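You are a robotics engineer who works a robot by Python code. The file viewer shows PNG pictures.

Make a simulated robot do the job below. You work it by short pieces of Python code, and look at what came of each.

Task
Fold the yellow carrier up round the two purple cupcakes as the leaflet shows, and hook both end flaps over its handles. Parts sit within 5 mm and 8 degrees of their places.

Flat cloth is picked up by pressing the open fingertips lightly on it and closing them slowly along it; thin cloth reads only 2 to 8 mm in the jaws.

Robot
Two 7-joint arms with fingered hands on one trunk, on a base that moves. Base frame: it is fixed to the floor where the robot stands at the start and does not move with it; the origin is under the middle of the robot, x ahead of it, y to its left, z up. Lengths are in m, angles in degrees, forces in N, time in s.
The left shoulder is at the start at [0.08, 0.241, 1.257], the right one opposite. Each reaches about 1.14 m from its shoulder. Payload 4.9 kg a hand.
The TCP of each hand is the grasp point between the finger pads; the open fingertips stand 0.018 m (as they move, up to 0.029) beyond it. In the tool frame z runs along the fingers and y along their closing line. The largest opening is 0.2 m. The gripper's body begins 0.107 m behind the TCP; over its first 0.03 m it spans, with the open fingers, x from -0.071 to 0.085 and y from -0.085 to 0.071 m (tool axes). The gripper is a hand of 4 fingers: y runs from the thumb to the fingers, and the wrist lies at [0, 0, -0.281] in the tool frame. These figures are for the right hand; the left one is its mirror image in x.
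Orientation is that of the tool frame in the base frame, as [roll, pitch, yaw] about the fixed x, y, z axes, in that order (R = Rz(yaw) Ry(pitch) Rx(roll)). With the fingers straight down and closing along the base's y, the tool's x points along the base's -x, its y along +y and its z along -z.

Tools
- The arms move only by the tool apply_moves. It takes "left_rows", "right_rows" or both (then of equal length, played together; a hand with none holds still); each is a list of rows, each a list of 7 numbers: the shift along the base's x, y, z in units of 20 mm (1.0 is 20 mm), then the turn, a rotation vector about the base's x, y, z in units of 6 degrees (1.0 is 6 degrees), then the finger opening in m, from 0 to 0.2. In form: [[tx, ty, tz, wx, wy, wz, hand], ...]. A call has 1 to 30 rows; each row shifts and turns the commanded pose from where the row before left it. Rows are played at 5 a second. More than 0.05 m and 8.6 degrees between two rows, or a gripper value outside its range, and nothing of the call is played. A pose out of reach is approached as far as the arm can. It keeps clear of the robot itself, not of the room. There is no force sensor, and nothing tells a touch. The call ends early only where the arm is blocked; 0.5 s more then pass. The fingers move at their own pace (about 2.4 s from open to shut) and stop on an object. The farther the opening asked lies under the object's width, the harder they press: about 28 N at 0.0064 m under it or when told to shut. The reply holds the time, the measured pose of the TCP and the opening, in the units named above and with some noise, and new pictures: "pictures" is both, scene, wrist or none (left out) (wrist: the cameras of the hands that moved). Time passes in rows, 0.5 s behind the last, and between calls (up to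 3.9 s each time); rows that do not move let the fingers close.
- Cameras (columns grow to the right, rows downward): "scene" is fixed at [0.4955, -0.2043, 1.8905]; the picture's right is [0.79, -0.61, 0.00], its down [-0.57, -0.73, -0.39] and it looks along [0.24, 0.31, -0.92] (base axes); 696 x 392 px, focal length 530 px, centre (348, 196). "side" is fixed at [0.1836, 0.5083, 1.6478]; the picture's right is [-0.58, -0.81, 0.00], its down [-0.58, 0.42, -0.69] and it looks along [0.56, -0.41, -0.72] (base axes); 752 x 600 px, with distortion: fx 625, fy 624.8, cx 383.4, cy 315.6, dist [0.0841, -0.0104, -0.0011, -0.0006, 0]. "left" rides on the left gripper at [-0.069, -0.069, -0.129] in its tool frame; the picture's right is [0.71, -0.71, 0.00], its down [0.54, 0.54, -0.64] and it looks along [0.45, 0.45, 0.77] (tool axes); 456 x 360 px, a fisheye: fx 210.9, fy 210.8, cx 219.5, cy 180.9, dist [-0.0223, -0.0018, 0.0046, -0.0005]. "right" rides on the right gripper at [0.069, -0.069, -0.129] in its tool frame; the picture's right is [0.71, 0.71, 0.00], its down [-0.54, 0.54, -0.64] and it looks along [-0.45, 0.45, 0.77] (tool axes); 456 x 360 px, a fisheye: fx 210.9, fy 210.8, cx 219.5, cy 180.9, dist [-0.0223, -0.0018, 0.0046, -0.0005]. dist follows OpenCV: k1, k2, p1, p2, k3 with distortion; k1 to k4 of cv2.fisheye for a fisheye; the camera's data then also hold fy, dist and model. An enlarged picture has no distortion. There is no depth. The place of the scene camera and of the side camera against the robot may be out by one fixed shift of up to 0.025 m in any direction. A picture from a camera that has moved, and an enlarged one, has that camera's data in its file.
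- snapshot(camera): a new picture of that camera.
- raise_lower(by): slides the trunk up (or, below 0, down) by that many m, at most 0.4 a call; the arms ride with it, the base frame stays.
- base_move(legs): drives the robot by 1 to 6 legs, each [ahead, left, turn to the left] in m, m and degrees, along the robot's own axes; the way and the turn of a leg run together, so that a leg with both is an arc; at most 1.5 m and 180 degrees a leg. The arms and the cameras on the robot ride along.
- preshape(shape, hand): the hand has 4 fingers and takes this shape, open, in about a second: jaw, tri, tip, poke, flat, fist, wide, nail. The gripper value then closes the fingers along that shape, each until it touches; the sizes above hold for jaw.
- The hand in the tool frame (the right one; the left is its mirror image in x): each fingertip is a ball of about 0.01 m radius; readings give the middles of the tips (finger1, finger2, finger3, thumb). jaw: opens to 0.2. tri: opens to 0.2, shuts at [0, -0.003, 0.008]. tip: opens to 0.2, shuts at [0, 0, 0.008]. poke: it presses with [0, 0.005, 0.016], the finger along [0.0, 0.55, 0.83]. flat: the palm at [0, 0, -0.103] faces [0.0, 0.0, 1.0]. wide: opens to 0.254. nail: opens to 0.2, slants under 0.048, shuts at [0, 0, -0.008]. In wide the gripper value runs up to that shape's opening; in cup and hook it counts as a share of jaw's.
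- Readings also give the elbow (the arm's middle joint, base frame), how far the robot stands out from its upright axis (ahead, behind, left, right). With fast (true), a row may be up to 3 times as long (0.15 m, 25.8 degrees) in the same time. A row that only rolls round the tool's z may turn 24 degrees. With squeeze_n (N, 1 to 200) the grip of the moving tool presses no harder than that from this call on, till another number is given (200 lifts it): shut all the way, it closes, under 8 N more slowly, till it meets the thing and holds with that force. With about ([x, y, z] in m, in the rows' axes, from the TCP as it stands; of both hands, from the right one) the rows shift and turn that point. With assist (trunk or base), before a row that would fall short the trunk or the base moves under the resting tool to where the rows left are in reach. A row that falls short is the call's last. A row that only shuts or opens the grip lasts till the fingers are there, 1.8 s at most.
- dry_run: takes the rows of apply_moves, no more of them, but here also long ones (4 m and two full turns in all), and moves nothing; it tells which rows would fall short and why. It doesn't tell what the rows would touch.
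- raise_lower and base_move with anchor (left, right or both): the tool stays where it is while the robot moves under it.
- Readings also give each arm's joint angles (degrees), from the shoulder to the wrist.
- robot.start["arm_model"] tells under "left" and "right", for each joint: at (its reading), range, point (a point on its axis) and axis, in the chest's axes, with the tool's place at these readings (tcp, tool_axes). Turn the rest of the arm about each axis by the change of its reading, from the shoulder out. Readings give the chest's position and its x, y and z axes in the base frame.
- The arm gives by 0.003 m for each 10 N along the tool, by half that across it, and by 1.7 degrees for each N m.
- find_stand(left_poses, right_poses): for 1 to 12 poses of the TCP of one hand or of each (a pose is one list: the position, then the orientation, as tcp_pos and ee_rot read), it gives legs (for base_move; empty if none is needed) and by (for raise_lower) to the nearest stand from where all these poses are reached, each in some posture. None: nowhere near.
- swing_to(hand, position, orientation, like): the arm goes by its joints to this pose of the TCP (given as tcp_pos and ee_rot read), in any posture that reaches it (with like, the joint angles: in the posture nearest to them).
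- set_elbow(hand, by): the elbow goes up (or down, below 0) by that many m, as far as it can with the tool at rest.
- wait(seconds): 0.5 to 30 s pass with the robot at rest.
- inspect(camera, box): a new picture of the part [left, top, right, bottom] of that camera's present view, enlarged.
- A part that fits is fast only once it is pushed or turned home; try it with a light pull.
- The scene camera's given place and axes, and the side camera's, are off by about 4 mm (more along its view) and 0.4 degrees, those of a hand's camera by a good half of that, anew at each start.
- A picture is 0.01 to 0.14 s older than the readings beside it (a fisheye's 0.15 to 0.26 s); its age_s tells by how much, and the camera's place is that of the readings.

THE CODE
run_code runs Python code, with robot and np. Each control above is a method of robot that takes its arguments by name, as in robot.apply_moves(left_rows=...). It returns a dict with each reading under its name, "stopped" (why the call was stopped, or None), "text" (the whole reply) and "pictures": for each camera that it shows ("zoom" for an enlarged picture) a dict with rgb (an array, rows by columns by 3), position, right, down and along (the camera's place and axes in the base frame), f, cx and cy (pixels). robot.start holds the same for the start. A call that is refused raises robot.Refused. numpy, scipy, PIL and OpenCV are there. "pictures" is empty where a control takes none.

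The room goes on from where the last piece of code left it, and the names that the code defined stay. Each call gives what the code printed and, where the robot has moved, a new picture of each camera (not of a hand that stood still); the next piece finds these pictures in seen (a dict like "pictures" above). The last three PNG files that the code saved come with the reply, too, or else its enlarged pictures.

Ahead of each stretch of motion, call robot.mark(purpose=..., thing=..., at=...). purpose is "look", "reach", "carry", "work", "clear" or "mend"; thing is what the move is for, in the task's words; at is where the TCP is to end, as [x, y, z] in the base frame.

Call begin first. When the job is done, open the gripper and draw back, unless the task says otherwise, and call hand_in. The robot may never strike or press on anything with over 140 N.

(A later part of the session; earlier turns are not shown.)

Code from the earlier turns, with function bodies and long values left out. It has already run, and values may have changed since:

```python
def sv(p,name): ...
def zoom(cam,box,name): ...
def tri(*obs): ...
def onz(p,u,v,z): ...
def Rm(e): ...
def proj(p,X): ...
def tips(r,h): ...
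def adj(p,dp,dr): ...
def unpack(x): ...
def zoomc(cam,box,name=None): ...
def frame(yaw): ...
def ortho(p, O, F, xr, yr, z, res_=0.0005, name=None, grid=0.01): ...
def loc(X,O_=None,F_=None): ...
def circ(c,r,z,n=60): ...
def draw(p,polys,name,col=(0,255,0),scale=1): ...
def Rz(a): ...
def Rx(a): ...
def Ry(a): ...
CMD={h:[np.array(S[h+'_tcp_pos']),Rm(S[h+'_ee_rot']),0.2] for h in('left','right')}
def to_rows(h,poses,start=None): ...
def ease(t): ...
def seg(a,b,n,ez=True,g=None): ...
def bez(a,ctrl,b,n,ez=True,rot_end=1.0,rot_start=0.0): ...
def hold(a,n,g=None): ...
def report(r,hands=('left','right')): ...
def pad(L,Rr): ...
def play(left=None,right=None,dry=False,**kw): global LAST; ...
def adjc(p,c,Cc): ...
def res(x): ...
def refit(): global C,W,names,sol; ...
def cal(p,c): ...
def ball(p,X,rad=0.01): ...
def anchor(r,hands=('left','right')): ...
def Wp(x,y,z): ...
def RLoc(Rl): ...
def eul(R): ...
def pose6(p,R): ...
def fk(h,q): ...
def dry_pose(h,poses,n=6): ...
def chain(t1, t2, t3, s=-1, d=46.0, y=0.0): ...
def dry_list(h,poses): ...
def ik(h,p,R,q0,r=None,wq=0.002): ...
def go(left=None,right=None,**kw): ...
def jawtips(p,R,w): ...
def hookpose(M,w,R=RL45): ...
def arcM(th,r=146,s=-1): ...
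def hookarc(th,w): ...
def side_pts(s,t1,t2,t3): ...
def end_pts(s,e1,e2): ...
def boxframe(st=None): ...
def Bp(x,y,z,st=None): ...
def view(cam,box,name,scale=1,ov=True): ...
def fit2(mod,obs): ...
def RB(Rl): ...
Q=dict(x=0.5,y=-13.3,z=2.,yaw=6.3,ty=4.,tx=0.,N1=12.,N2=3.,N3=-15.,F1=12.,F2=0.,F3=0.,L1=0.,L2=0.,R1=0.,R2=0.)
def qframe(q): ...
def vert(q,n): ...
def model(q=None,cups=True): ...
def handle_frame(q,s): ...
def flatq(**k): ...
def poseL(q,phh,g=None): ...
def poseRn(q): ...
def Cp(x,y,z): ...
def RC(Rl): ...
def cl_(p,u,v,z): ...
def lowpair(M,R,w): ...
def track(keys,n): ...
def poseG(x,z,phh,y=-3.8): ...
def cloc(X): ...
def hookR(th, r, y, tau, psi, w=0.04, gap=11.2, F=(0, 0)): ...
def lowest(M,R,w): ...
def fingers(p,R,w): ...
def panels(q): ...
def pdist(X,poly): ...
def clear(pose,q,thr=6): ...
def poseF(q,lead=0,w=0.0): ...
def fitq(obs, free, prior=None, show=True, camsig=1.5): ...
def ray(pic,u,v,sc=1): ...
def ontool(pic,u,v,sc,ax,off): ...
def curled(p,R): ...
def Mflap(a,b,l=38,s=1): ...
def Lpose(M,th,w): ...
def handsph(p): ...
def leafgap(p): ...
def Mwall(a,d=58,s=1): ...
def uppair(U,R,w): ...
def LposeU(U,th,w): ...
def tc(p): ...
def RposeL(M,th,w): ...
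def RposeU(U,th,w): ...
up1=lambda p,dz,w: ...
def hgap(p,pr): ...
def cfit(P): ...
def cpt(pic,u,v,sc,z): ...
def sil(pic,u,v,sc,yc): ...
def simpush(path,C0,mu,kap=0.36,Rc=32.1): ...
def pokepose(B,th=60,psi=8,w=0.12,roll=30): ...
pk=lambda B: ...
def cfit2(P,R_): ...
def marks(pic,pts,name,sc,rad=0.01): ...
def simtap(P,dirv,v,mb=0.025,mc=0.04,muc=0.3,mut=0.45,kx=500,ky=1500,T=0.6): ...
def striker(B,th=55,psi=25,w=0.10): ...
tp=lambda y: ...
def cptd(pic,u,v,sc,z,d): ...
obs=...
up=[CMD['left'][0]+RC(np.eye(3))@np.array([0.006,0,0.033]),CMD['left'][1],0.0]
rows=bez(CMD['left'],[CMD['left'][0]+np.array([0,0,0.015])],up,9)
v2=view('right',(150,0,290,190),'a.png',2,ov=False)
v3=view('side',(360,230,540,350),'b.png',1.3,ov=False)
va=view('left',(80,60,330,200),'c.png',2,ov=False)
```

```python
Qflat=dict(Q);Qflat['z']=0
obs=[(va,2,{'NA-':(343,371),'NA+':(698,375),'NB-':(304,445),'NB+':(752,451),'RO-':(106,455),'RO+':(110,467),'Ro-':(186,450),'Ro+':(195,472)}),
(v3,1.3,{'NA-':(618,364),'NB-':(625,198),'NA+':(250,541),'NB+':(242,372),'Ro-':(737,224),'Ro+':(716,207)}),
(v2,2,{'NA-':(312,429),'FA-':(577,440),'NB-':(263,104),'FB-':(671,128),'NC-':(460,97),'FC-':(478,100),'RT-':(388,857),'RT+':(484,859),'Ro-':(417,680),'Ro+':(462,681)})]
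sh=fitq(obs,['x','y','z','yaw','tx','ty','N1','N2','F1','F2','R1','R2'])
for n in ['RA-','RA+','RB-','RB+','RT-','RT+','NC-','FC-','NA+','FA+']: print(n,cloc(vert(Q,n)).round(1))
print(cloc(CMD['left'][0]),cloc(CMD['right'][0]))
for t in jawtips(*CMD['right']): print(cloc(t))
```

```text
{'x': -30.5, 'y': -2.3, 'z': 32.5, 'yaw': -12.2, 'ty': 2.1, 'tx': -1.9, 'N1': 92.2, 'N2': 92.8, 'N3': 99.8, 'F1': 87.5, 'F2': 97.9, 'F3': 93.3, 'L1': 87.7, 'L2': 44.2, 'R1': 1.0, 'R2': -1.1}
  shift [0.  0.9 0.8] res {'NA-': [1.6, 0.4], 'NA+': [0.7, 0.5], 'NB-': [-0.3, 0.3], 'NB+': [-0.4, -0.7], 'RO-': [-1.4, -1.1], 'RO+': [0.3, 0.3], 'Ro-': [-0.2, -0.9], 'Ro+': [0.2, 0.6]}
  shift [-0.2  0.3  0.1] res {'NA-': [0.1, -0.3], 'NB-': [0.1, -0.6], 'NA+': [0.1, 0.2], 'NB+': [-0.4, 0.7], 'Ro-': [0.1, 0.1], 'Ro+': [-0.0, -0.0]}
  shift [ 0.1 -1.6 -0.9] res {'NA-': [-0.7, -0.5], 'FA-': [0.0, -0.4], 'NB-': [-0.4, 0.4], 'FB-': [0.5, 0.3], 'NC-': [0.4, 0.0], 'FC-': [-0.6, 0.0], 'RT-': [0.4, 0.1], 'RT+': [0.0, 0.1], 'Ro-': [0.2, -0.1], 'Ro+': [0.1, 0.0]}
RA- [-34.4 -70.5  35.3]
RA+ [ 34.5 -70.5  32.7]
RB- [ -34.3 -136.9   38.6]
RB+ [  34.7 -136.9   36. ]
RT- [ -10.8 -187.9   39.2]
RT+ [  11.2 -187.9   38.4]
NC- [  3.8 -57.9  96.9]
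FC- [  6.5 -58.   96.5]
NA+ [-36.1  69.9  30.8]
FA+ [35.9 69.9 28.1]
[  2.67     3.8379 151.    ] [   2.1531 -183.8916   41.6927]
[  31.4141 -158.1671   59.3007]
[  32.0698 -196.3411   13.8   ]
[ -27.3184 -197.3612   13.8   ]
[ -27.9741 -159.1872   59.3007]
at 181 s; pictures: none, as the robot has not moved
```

```python
for y in (-195,-180,-165,-150,-140,-130):
    print(y,clear(RposeL([0,y,13.5],50,0.064),Q,8))
q=dict(Q);q.update(z=0,tx=0,ty=0,R1=22,R2=0)
print('landed',clear(RposeL([0,-130,13.5],50,0.064),q,8))
for a,th in ((22,50),(30,50),(40,51),(50,52),(60,54),(72,55)):
    q['R1']=a;p=RposeL(Mwall(a,57,-1),th,0.064);print(a,Mwall(a,57,-1).round(1),clear(p,q,8),'hgap',hgap([Cp(0,1,118),CMD['left'][1],0],p).round(0))
```

```text
-195 finger z 4 body z 47 
-180 finger z 4 body z 47 
-165 finger z 4 body z 47 
-150 finger z 4 body z 47 
-140 finger z 4 body z 47 f1.6-Rflap 7
-130 finger z 4 body z 47 f1.7-Rflap 5, f2.7-Rflap 7
landed finger z 4 body z 47 f1.0-Rend -2, f1.1-Rflap -1, f2.0-Rend -2, f2.1-Rflap -1
22 [   0.  -127.4   10.5] finger z 2 body z 44 f1.0-Rend 0, f1.2-Rflap 1, f2.0-Rend 0, f2.2-Rflap 1 hgap 70.0
30 [   0.  -125.3   18.3] finger z 9 body z 52 f1.0-Rend 0, f1.2-Rflap 2, f2.0-Rend 0, f2.2-Rflap 2, f3.0-Nwall 7 hgap 65.0
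40 [   0.  -121.1   27.6] finger z 19 body z 59 f0.0-Fwall 8, f1.0-Rend 0, f1.1-Rflap 3, f2.0-Rend 0, f2.1-Rflap 3, f3.0-Nwall 6 hgap 57.0
50 [   0.  -115.4   35.9] finger z 27 body z 65 f1.0-Rend 0, f1.0-Rflap 4, f2.0-Rend 0, f2.0-Rflap 4 hgap 48.0
60 [   0.  -108.4   43.2] finger z 34 body z 68 f1.0-Rend -0, f1.0-Rflap 4, f2.0-Rend -0, f2.0-Rflap 4 hgap 40.0
72 [  0.  -98.4  50.1] finger z 41 body z 73 f1.0-Rend 0, f1.0-Rflap 4, f2.0-Rend 0, f2.0-Rflap 4 hgap 28.0
at 181 s; pictures: none, as the robot has not moved
```

```python
Qhang=dict(Q)
pR=RposeL([0,-130,13.5],50,0.064)
dn=[Cp(0.7,2.0,118.3),CMD['left'][1],0.0]
rr=bez(CMD['right'],[RposeL([0,-170,13.6],50,0.064)[0]],pR,6)
rl=hold(CMD['left'],5)+bez(CMD['left'],[Cp(2.7,3.8,125)],dn,10)
rr=rr+hold(pR,len(rl)-len(rr))
robot.mark(purpose='work',thing='right end flap of the yellow carrier (get under its wall)',at=[float(v) for v in pR[0]])
r=go(left=rl,right=rr)
Q.update(z=0,tx=0,ty=0,R1=24,R2=0,N2=95,F2=100)
v2=view('right',(140,0,300,200),'a.png',2,ov=False)
v3=view('side',(360,230,540,350),'b.png',1.3,ov=False)
va=view('left',(80,60,330,200),'c.png',2,ov=False)
```

```text
t 184.2 stopped None
left [ 0.768  -0.0237  0.9773] [179.8, 0.1, 42.3] err mm [-0.7 -1.1 -2.1] deg [-0.2 -0.1  0.3] w 0.0075 jaw
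   tips [[-0.0113, -0.0014, 0.007], [0.0001, 0.0132, 0.0066], [0.0134, 0.0003, 0.0088], [0.0002, -0.0126, 0.0079]] q [22.6, 84.4, -84.3, 102.5, 85.5, -96.4, 31.5]
right [ 0.76   -0.1422  0.9039] [-140.0, -32.7, 28.8] err mm [ 0.3 -0.9  1.4] deg [-0.1  0.  -0. ] w 0.0632 jaw
   tips [[0.0412, 0.0003, 0.0089], [-0.0002, 0.0415, 0.0081], [-0.0417, 0.0006, 0.008], [-0.0005, -0.0422, 0.0083]] q [68.4, 61.4, -90.4, 110.7, 99.9, -65.1, 83.6]
at 184 s; pictures: scene, right, left, side, a.png, b.png, c.png
```

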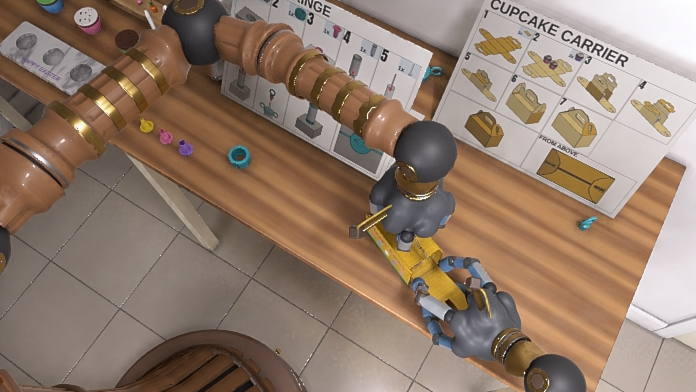

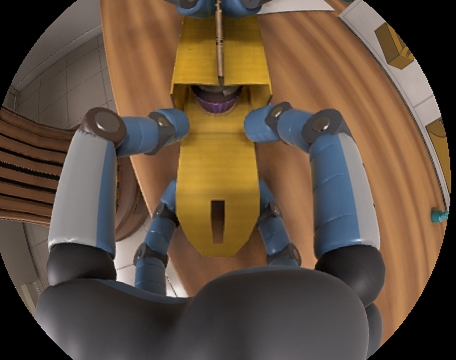

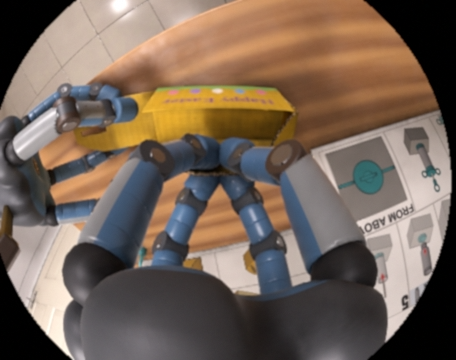

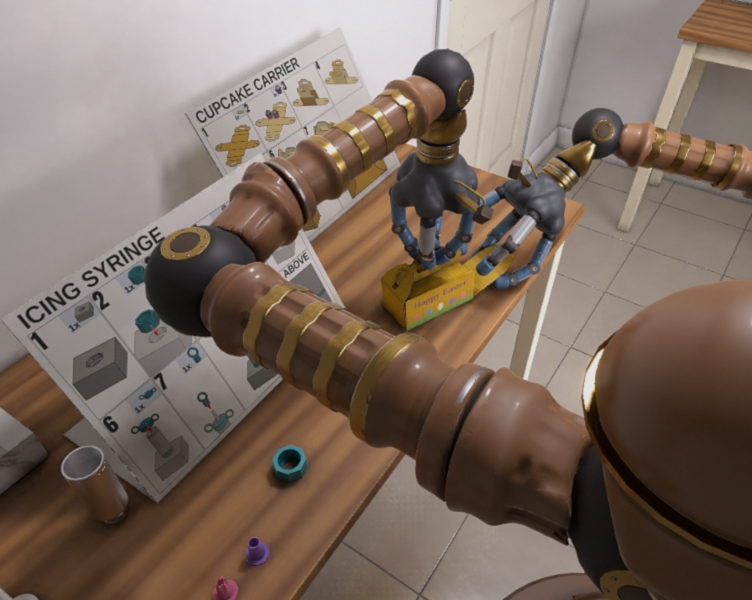

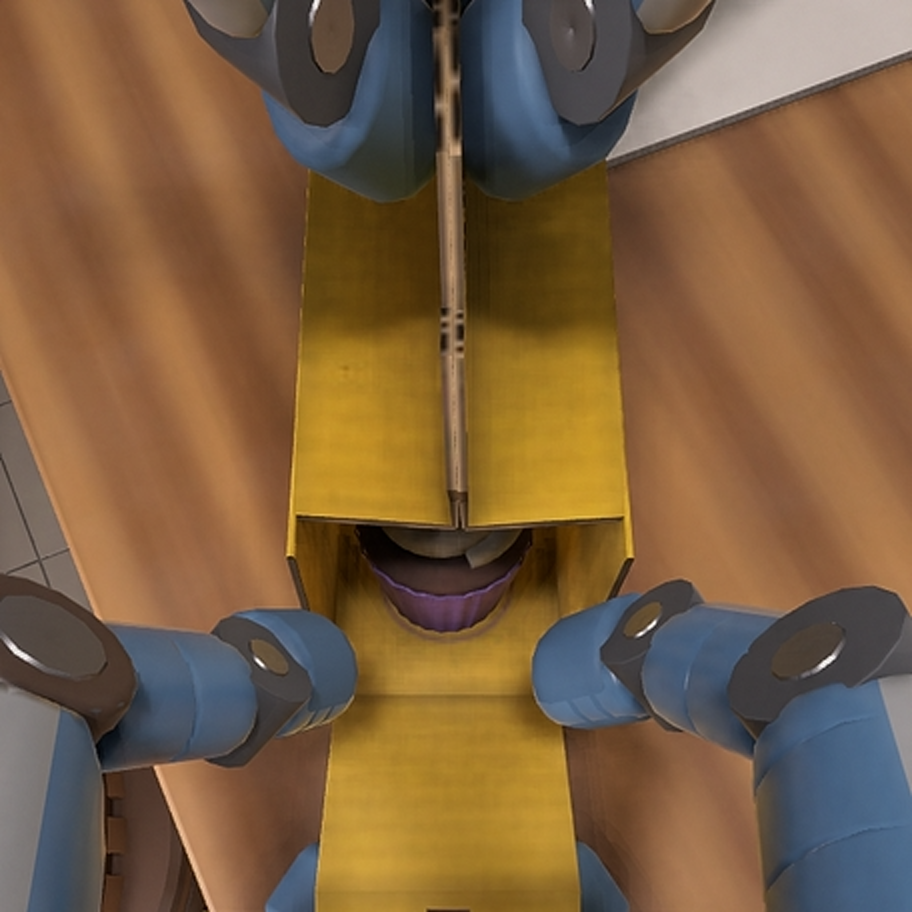

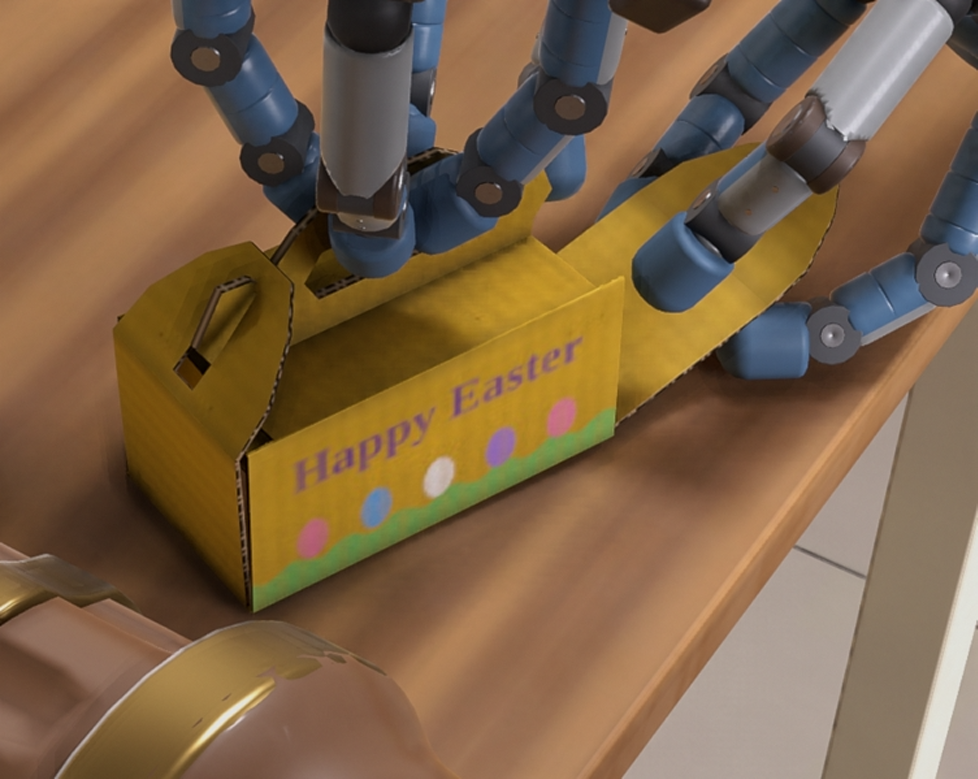

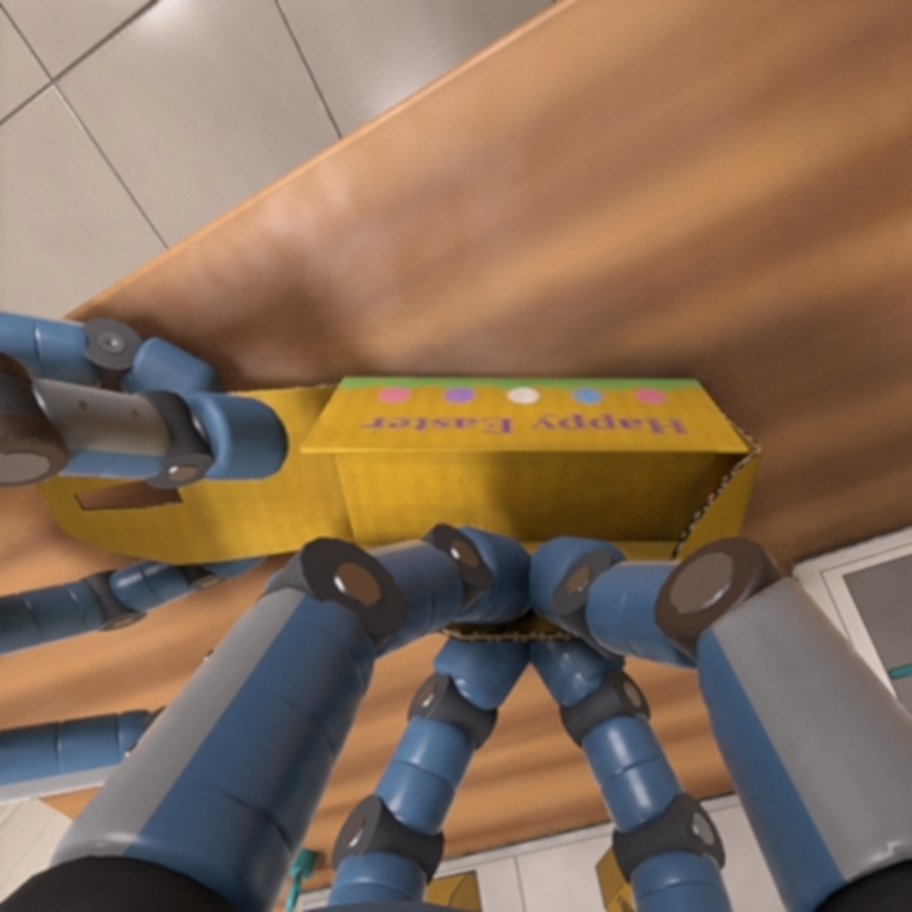

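```python
obs=[(va,2,{'NA-':(342,378),'NA+':(697,380),'NB-':(302,451),'NB+':(749,453),'RO-':(76,494),'RO+':(82,509),'Ro+':(181,502)}),
(v3,1.3,{'NA-':(612,435),'NB-':(624,277),'NA+':(254,612),'NB+':(249,450)}),
(v2,2,{'NB-':(290,556),'FB-':(631,559),'NC-':(453,528),'FC-':(465,528),'Nb-':(297,515),'Fb-':(623,517)})]
sh=fitq(obs,['x','y','z','yaw','tx','ty','N1','N2','F1','F2','R1'])
for n in ['RA-','RA+','RB-','RB+','RT-','RT+','NC-','FC-','NA+','FA+','NA-','FA-']: print(n,cloc(vert(Q,n)).round(1))
print(cloc(CMD['left'][0]),cloc(CMD['right'][0]))
for t in jawtips(*CMD['right']): print(cloc(t))
```

```text
{'x': -31.7, 'y': -3.3, 'z': 2.3, 'yaw': -11.7, 'ty': 1.5, 'tx': -1.3, 'N1': 92.0, 'N2': 94.3, 'N3': 99.8, 'F1': 88.0, 'F2': 98.1, 'F3': 93.3, 'L1': 87.7, 'L2': 44.2, 'R1': 17.8, 'R2': 0}
  shift [-0.7  2.3  0.5] res {'NA-': [1.3, 0.2], 'NA+': [0.6, 0.2], 'NB-': [-1.3, -0.0], 'NB+': [-0.2, -0.2], 'RO-': [-1.2, -0.2], 'RO+': [0.1, -0.0], 'Ro+': [0.8, -0.0]}
  shift [ 0.2 -0.   0.3] res {'NA-': [0.3, -0.2], 'NB-': [-0.4, -0.7], 'NA+': [0.2, 0.1], 'NB+': [-0.1, 0.8]}
  shift [ 0.5 -2.1 -1. ] res {'NB-': [0.5, 0.1], 'FB-': [-0.8, -0.1], 'NC-': [0.3, 0.1], 'FC-': [0.1, -0.0], 'Nb-': [-0.9, -0.0], 'Fb-': [0.5, 0.2]}
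RA- [-34.5 -70.5   4.1]
RA+ [ 34.5 -70.5   2.3]
RB- [ -33.9 -133.3   25.8]
RB+ [  35.1 -133.3   24. ]
RT- [ -10.  -181.5   41.9]
RT+ [  12.  -181.5   41.3]
NC- [  2.8 -58.5  65.5]
FC- [  5.3 -58.5  65.5]
NA+ [-36.1  70.    0.8]
FA+ [35.9 70.  -1.1]
NA- [-36.  -70.    4.1]
FA- [ 36.  -70.    2.2]
[  1.6831   3.2515 118.3   ] [  -0.1241 -115.7754   41.3927]
[ 29.8077 -90.8345  59.0007]
[  29.4525 -129.0125   13.5   ]
[ -29.9419 -128.46     13.5   ]
[-29.5867 -90.2821  59.0007]
at 184 s; pictures: none, as the robot has not moved
```

```python
Qland=dict(Q)
q=dict(Q);q.update(z=0,tx=0,ty=0,R2=0)
HLp=CMD['left']
print('retreat')
for y,z,th,a in ((-98.4,50.1,55,72),(-110,52,55,62),(-125,53,55,53),(-140,54,55,47),(-160,54,55,47),(-184,52,55,47),(-200,48,55,47),(-210,40,55,47)):
    q['R1']=a;p=RposeL([0,y,z],th,0.064);print(y,z,clear(p,q,12),'hgap',hgap(HLp,p).round(0),'upper',cloc(jawtips(*p)[0]).round(0))
print('approach')
for th in (50,56,62):
  for U,a in (((0,-180,75),47),((0,-165,58),47),((0,-145,42),47),(Mwall(47,58,-1),47),(Mwall(60,59,-1),60),(Mwall(75,59,-1),75),(Mwall(91,58,-1),91)):
    q['R1']=a;p=RposeU(list(U),th,0.024);print(th,np.round(U,0),clear(p,q,6),'hgap',hgap(HLp,p).round(0))
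```

```text
retreat
-98.4 50.1 finger z 41 body z 73 f1.0-Rend 0, f1.0-Rflap 4, f2.0-Rend 0, f2.0-Rflap 4 hgap 30.0 upper [ 30. -64.  99.]
-110 52 finger z 43 body z 75 f1.0-Rend -1, f1.0-Rflap -1, f2.0-Rend -1, f2.0-Rflap -1 hgap 40.0 upper [ 30. -76. 101.]
-125 53 finger z 44 body z 76 f1.0-Rend 4, f1.0-Rflap 0, f2.0-Rend 4, f2.0-Rflap 0 hgap 52.0 upper [ 30. -91. 102.]
-140 54 finger z 45 body z 77 f1.0-Rflap 3, f2.0-Rflap 3 hgap 65.0 upper [  30. -106.  103.]
-160 54 finger z 45 body z 77  hgap 84.0 upper [  30. -126.  103.]
-184 52 finger z 43 body z 75  hgap 106.0 upper [  30. -150.  101.]
-200 48 finger z 39 body z 71  hgap 122.0 upper [  30. -166.   97.]
-210 40 finger z 31 body z 63  hgap 135.0 upper [  30. -176.   89.]
approach
50 [   0 -180   75] finger z 42 body z 74  hgap 141.0
50 [   0 -165   58] finger z 25 body z 57  hgap 134.0
50 [   0 -145   42] finger z 9 body z 41 f0.6-Rflap 5, f3.6-Rflap 5 hgap 123.0
50 [   0. -118.   34.] finger z 1 body z 33 f0.4-Rend -5, f0.6-Rflap -11, f3.4-Rend -5, f3.6-Rflap -11 hgap 103.0
50 [   0. -109.   45.] finger z 12 body z 44 f0.3-Rend -2, f0.6-Rflap -5, f3.3-Rend -2, f3.6-Rflap -5 hgap 90.0
50 [  0. -96.  53.] finger z 21 body z 52 f0.2-Rend -0, f0.5-Rflap -0, f3.2-Rend -0, f3.5-Rflap -0 hgap 75.0
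50 [  0. -80.  57.] finger z 25 body z 56 f0.0-Rend 0, f0.2-Rflap 2, f3.0-Rend 0, f3.2-Rflap 2 hgap 59.0
56 [   0 -180   75] finger z 40 body z 58  hgap 143.0
56 [   0 -165   58] finger z 23 body z 41  hgap 136.0
56 [   0 -145   42] finger z 7 body z 25  hgap 125.0
56 [   0. -118.   34.] finger z -1 body z 17 f0.3-Rend -4, f0.7-Rflap -9, f3.3-Rend -4, f3.7-Rflap -9 hgap 105.0
56 [   0. -109.   45.] finger z 10 body z 28 f0.3-Rend -1, f0.5-Rflap -3, f3.3-Rend -1, f3.5-Rflap -3 hgap 92.0
56 [  0. -96.  53.] finger z 18 body z 36 f0.0-Rend 0, f0.2-Rflap 1, f3.0-Rend 0, f3.2-Rflap 1 hgap 77.0
56 [  0. -80.  57.] finger z 22 body z 40 f0.0-Rend 0, f0.1-Rflap 2, f3.0-Rend -0, f3.1-Rflap 2 hgap 61.0
62 [   0 -180   75] finger z 36 body z 42  hgap 145.0
62 [   0 -165   58] finger z 19 body z 25  hgap 138.0
62 [   0 -145   42] finger z 3 body z 9  hgap 127.0
62 [   0. -118.   34.] finger z -5 body z 1 f0.3-Rend -3, f0.7-Rflap -6, f3.3-Rend -3, f3.7-Rflap -6 hgap 107.0
62 [   0. -109.   45.] finger z 6 body z 12 f0.2-Rend -0, f0.5-Rflap -1, f3.2-Rend -0, f3.5-Rflap -1 hgap 94.0
62 [  0. -96.  53.] finger z 15 body z 21 f0.0-Rend 0, f0.1-Rflap 1, f3.0-Rend 0, f3.1-Rflap 1 hgap 79.0
62 [  0. -80.  57.] finger z 19 body z 25 f0.0-Rend 0, f0.1-Rflap 3, f3.0-Rend -0, f3.1-Rflap 3 hgap 63.0
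at 184 s; pictures: none, as the robot has not moved
```

```python
keys=[(-129,13.5,50)]+[(Mwall(a,57,-1)[1],Mwall(a,57,-1)[2]+dz,th) for a,th,dz in ((32,50.5,1),(42,51.5,1),(52,52.5,0.5),(62,54,0),(73,55,0))]
rr=[RposeL([0,k[0],k[1]],k[2],0.064) for k in track(keys,11)]
rr+=hold(rr[-1],1)
k0=keys[-1]
rr+=[RposeL([0,k[0],k[1]],k[2],0.064) for k in track([k0,(-112,52,55),(-140,54,55),(-180,54,55),(-204,52,54.5)],9)]
robot.mark(purpose='work',thing='right end wall of the yellow carrier (fold it up)',at=[float(v) for v in rr[11][0]])
r=go(right=rr)
Q.update(z=0,tx=0,ty=0,R1=47,R2=0)
v2=view('right',(140,20,300,220),'a.png',2,ov=False)
v3=view('side',(360,220,540,350),'b.png',1.3,ov=False)
va=view('left',(80,60,330,200),'c.png',2,ov=False)
```

```text
t 188.8 stopped None
right [ 0.7534 -0.2167  0.9437] [-135.0, -35.5, 26.5] err mm [-1.7  2.   1.8] deg [ 0.3 -0.2 -0. ] w 0.063 jaw
   tips [[0.0412, 0.0003, 0.0089], [-0.0002, 0.0415, 0.0081], [-0.0417, 0.0006, 0.008], [-0.0005, -0.0422, 0.0083]] q [75.2, 61.4, -86.1, 108.0, 109.8, -71.6, 74.5]
at 189 s; pictures: scene, right, side, a.png, b.png, c.png
```

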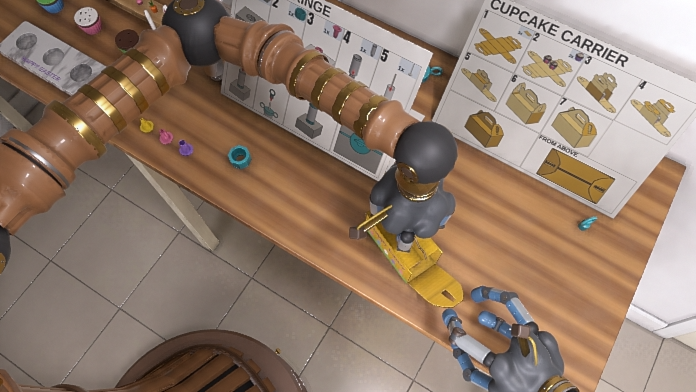

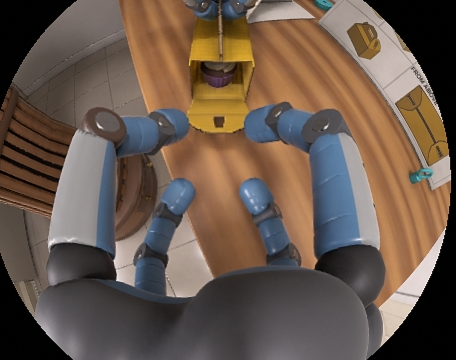

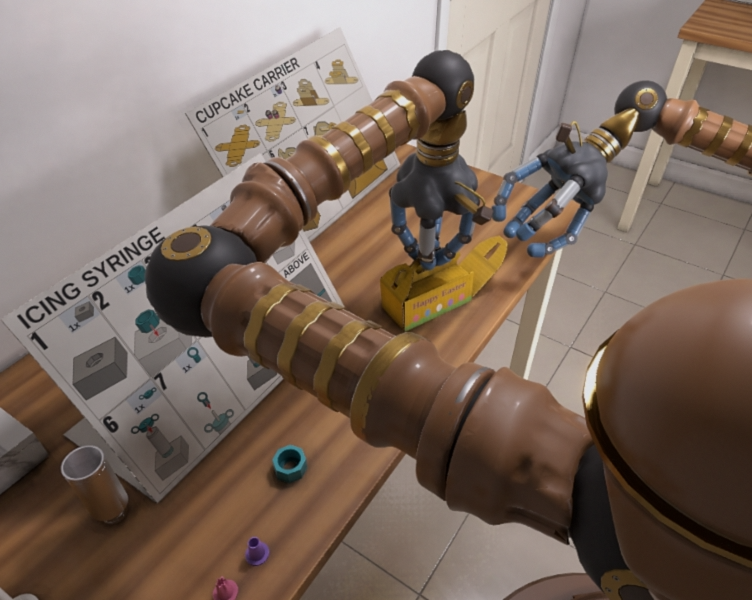

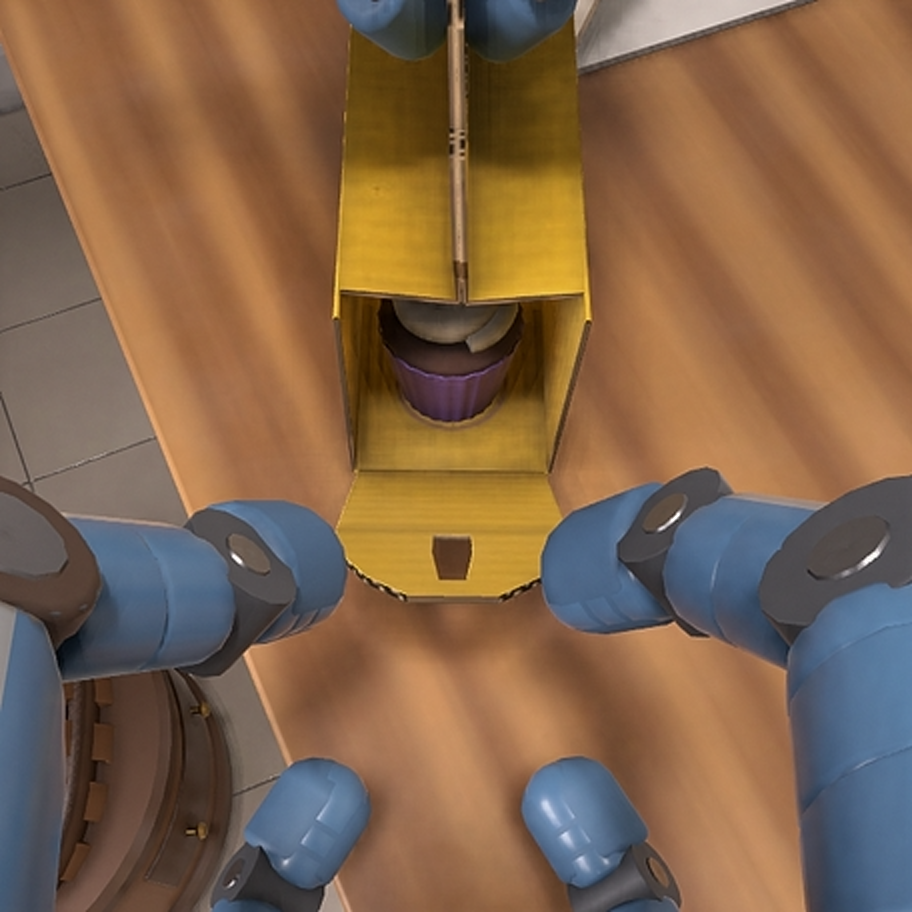

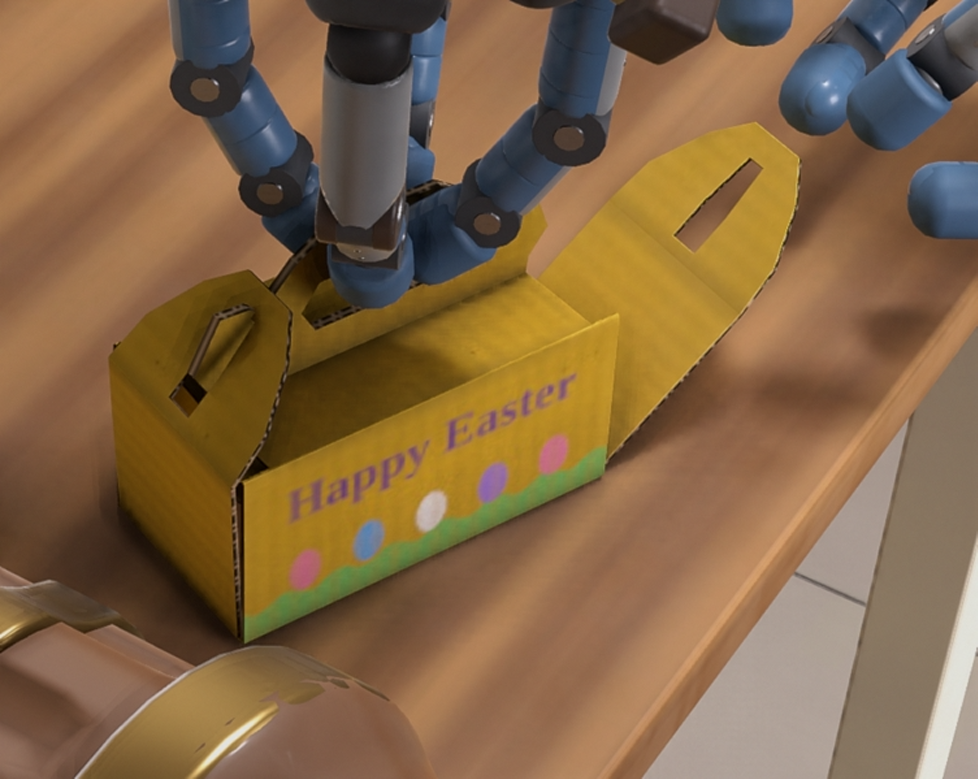

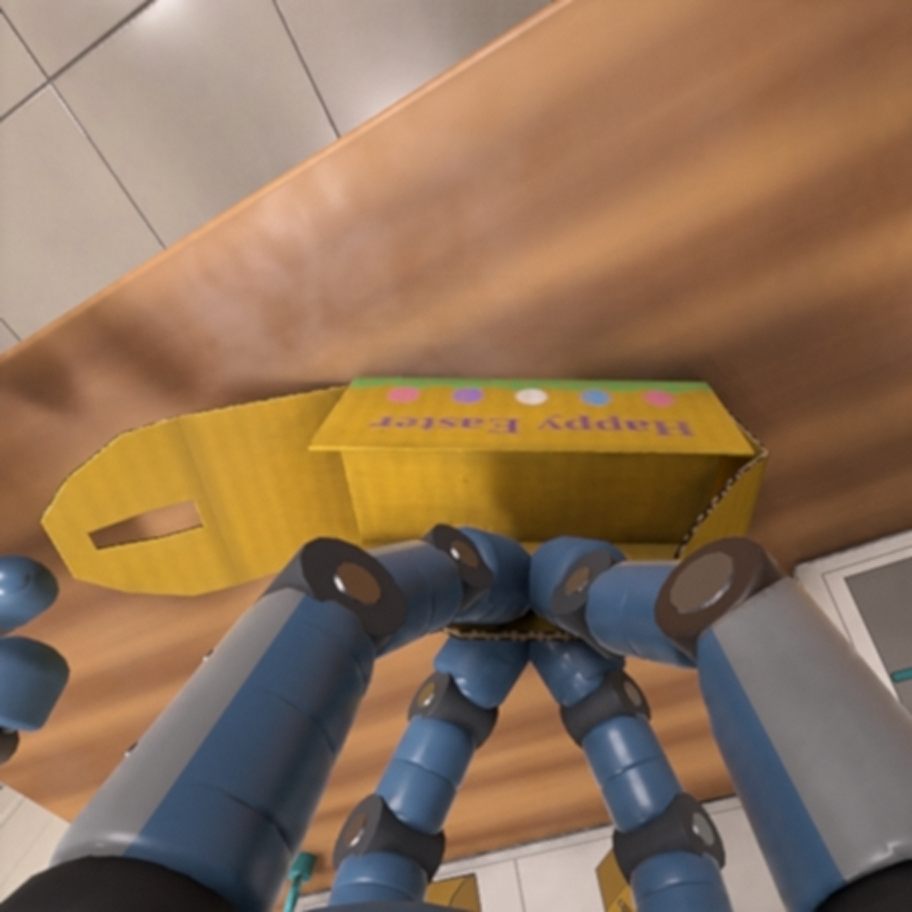

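```python
obs=[(va,2,{'NA-':(353,379),'NA+':(706,383),'NB-':(310,448),'NB+':(754,454),'RO-':(89,533),'RO+':(97,549),'Ro+':(204,526),'Ro-':(194,500),'RT-':(42,521),'RT+':(74,578)}),
(v3,1.3,{'NA-':(604,477),'NB-':(618,315),'NA+':(245,642),'NB+':(243,480),'RT+':(756,122),'RT-':(799,158),'RO+':(750,158),'RO-':(762,169),'Ro+':(674,236),'Ro-':(694,253)}),
(v2,2,{'NB-':(335,317),'FB-':(590,321),'NC-':(457,303),'FC-':(467,303),'NA-':(354,471),'FA-':(550,472),'RT-':(407,598),'RT+':(499,598)})]
sh=fitq(obs,['x','y','z','yaw','tx','ty','N1','N2','F1','F2','R1','R2'])
for n in ['RA-','RA+','RB-','RB+','RT-','RT+','NC-','FC-','NA+','FA+','NA-','FA-']: print(n,cloc(vert(Q,n)).round(1))
print(cloc(CMD['left'][0]),cloc(CMD['right'][0]))
for t in jawtips(*CMD['right']): print(cloc(t))
# ears: ray/plane x of the ear's outer edge and top as seen end-on
for nm,(u,v),z in (('ear e',(460,268),80),('ear E',(458,158),99.5),('barb',(458,130),99),('bar',(456,20),110)):
    print(nm,cptd(v2,u,v,2,z,sh[2]).round(1))
```

```text
{'x': -30.0, 'y': -0.8, 'z': -0.4, 'yaw': -11.8, 'ty': 0.6, 'tx': 0.3, 'N1': 92.4, 'N2': 94.0, 'N3': 99.8, 'F1': 87.5, 'F2': 98.7, 'F3': 93.3, 'L1': 87.7, 'L2': 44.2, 'R1': 40.1, 'R2': -1.0}
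  shift [-1.8  0.1  1. ] res {'NA-': [2.2, -0.1], 'NA+': [0.3, 0.5], 'NB-': [-0.1, -0.1], 'NB+': [-0.2, 0.1], 'RO-': [-0.4, -0.0], 'RO+': [-0.0, 0.1], 'Ro+': [-0.1, 0.1], 'Ro-': [-0.3, -0.2], 'RT-': [-0.4, -0.1], 'RT+': [0.6, -0.3]}
  shift [0.3 0.1 0.4] res {'NA-': [-0.4, -0.7], 'NB-': [0.0, 0.1], 'NA+': [-0.1, 0.4], 'NB+': [0.5, 0.8], 'RT+': [-0.2, 0.1], 'RT-': [0.2, -0.1], 'RO+': [0.0, -0.0], 'RO-': [0.3, -0.2], 'Ro+': [-0.4, -0.3], 'Ro-': [0.1, 0.1]}
  shift [ 1.1 -0.2 -2. ] res {'NB-': [0.1, 0.5], 'FB-': [0.1, 0.0], 'NC-': [0.4, 0.1], 'FC-': [-0.1, 0.0], 'NA-': [-0.3, -0.2], 'FA-': [-1.1, -0.1], 'RT-': [0.4, -0.1], 'RT+': [0.3, -0.0]}
RA- [-34.5 -70.5  -1.2]
RA+ [ 34.5 -70.5  -1.9]
RB- [ -34.1 -121.5   41.4]
RB+ [  34.9 -121.5   40.7]
RT- [ -10.3 -161.3   73.2]
RT+ [  11.7 -161.3   73. ]
NC- [  2.2 -60.3  61.1]
FC- [  4.7 -60.3  61.1]
NA+ [-36.   70.   -0.5]
FA+ [36.  70.  -1.2]
NA- [-36.  -70.   -1.1]
FA- [ 36.  -70.   -1.9]
[  0.5236   0.4772 118.3   ] [  -0.7434 -196.0444   80.8236]
[  28.9047 -172.2226  100.356 ]
[  28.9777 -206.7146   52.    ]
[ -30.4191 -206.8403   52.    ]
[ -30.4921 -172.3484  100.356 ]
ear e [  2.4 -69.3  80. ]
ear E [  1.7 -58.4  99.5]
barb [  1.8 -48.6  99. ]
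bar [  1.3 -29.8 110. ]
at 189 s; pictures: none, as the robot has not moved
```

```python
p0=[CMD['right'][0],CMD['right'][1],0.024]
U0=cloc(jawtips(*p0)[[0,3]].mean(0));print(U0)
keys=[(U0[1],U0[2],54.5),(-184,72,53),(-178,52,51),(-160,41.5,50),(-135,39.5,50),(-118,40.5,50),(Mwall(60,59,-1)[1],Mwall(60,59,-1)[2],50),(Mwall(72,59,-1)[1],Mwall(72,59,-1)[2],50),(Mwall(83,59,-1)[1],Mwall(83,59,-1)[2],50)]
tr=track(keys,19)
rr=[RposeU([0.3,k[0],k[1]],k[2],0.024) for k in tr]
q=dict(Q)
for k,p in zip(tr,rr):
    # wall angle set by tip contact
    a=max(40,min([aa for aa in np.arange(20,95,0.5) if (-k[0]-70.5)*np.sin(np.radians(aa))-(k[1]+0.8)*np.cos(np.radians(aa))>=10.8] or [95]))
    q['R1']=a
    print(np.round(k,1),a,clear(p,q,8),'hgap',hgap(CMD['left'],p).round(0))
_=play(right=rr,dry=True)
```

```text
[  -0.7763 -180.4979   88.8427]
[-182.1   84.4   54.1] 42.0 finger z 50 body z 72  hgap 138.0
[-183.4   79.3   53.7] 40 finger z 45 body z 68  hgap 141.0
[-184.    73.5   53.1] 40 finger z 40 body z 64  hgap 144.0
[-183.5   66.8   52.5] 40 finger z 33 body z 59  hgap 146.0
[-181.5   59.5   51.8] 40 finger z 26 body z 54  hgap 147.0
[-178.4   52.7   51.1] 40 finger z 20 body z 49  hgap 147.0
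[-172.8   47.1   50.5] 40 finger z 14 body z 45  hgap 144.0
[-163.9   42.5   50.1] 40 finger z 10 body z 41 f0.5-Rflap 6, f3.5-Rflap 6 hgap 138.0
[-155.6   40.9   50. ] 40 finger z 8 body z 40 f0.5-Rflap 0, f3.5-Rflap 1 hgap 131.0
[-147.6   40.1   50. ] 40 finger z 7 body z 39 f0.5-Rflap -5, f3.5-Rflap -4 hgap 124.0
[-139.7   39.6   50. ] 40 finger z 7 body z 38 f0.0-Rend 7, f0.5-Rflap -9, f3.0-Rend 7, f3.5-Rflap -9 hgap 117.0
[-131.9   39.5   50. ] 42.0 finger z 7 body z 38 f0.0-Rend 1, f0.5-Rflap -11, f3.0-Rend 1, f3.5-Rflap -11 hgap 110.0
[-124.3   39.9   50. ] 46.5 finger z 7 body z 39 f0.1-Rend -2, f0.5-Rflap -10, f3.1-Rend -2, f3.6-Rflap -10 hgap 103.0
[-117.    40.7   50. ] 52.0 finger z 8 body z 40 f0.2-Rend -3, f0.6-Rflap -10, f3.2-Rend -3, f3.6-Rflap -9 hgap 97.0
[-110.2   44.4   50. ] 59.5 finger z 12 body z 43 f0.3-Rend -3, f0.6-Rflap -6, f3.3-Rend -2, f3.6-Rflap -6 hgap 89.0
[-103.8   48.8   50. ] 67.0 finger z 16 body z 48 f0.2-Rend -1, f0.5-Rflap -3, f3.3-Rend -1, f3.5-Rflap -3 hgap 81.0
[-98.   52.5  50. ] 73.5 finger z 20 body z 51 f0.2-Rend -0, f0.5-Rflap -1, f3.2-Rend -0, f3.5-Rflap -1 hgap 74.0
[-92.8  54.9  50. ] 79.0 finger z 22 body z 54 f0.0-Rend 0, f0.2-Rflap 0, f3.0-Rend 0, f3.2-Rflap 0 hgap 69.0
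[-88.4  56.4  50. ] 83.5 finger z 24 body z 55 f0.0-Rend 0, f0.1-Rflap 1, f3.0-Rend 0, f3.2-Rflap 1 hgap 64.0
right_rows 19 max step 0.0099 m 0.7 deg
every row is in reach
right fingertips at the last pose, as now bent (base frame): [[0.792, -0.103, 0.929], [0.79, -0.141, 0.884], [0.731, -0.137, 0.884], [0.733, -0.099, 0.929]]
at 189 s; pictures: scene, side
```

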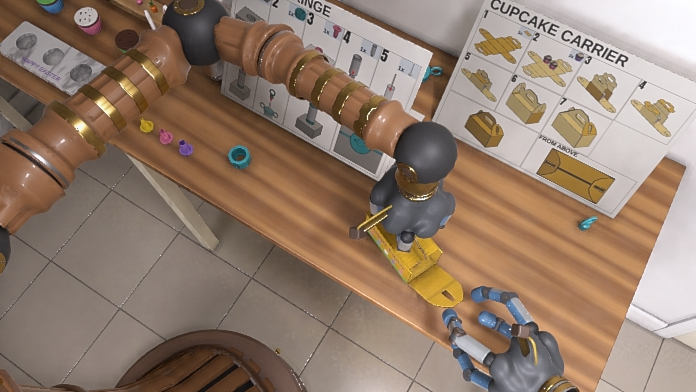

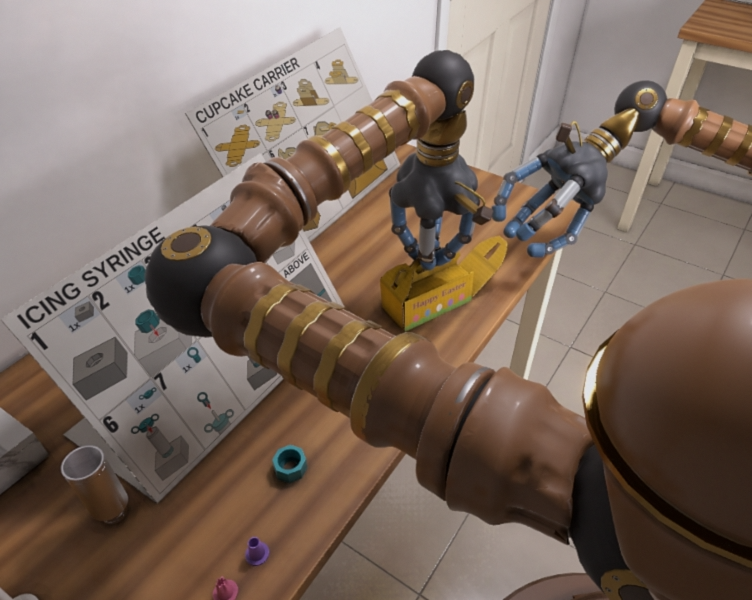

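```python
hl=[Cp(-1.0,0.5,118.0),CMD['left'][1],0.0]
rl=hold(CMD['left'],11)+seg(CMD['left'],hl,8)
robot.mark(purpose='work',thing='right end wall of the yellow carrier (push it upright)',at=[float(v) for v in rr[-1][0]])
r=go(left=rl,right=rr)
Q.update(z=0,tx=0,ty=0,R1=83,R2=10)
v2=view('right',(140,20,300,220),'a.png',2,ov=False)
v3=view('side',(360,220,540,350),'b.png',1.3,ov=False)
va=view('left',(80,60,330,200),'c.png',2,ov=False)
```

```text
t 193.1 stopped None
left [ 0.7672 -0.0228  0.9765] [179.9, 0.0, 42.3] err mm [ 0.1 -0.3 -2.6] deg [-0.1 -0.1  0.3] w 0.0073 jaw
   tips [[-0.0113, -0.0014, 0.007], [0.0001, 0.0132, 0.0066], [0.0134, 0.0003, 0.0088], [0.0002, -0.0126, 0.0079]] q [22.6, 84.4, -84.3, 102.8, 85.4, -96.5, 31.7]
right [ 0.762  -0.1262  0.9128] [-139.5, -33.0, 29.3] err mm [0.1 1.2 2.1] deg [ 0.4 -0.   0.3] w 0.0235 jaw
   tips [[0.0212, 0.0, 0.008], [0.0007, 0.0216, 0.0085], [-0.0227, 0.0, 0.0083], [0.0, -0.0224, 0.0072]] q [66.7, 61.6, -89.7, 110.8, 99.9, -64.7, 84.7]
at 193 s; pictures: scene, right, side, a.png, b.png, c.png
```

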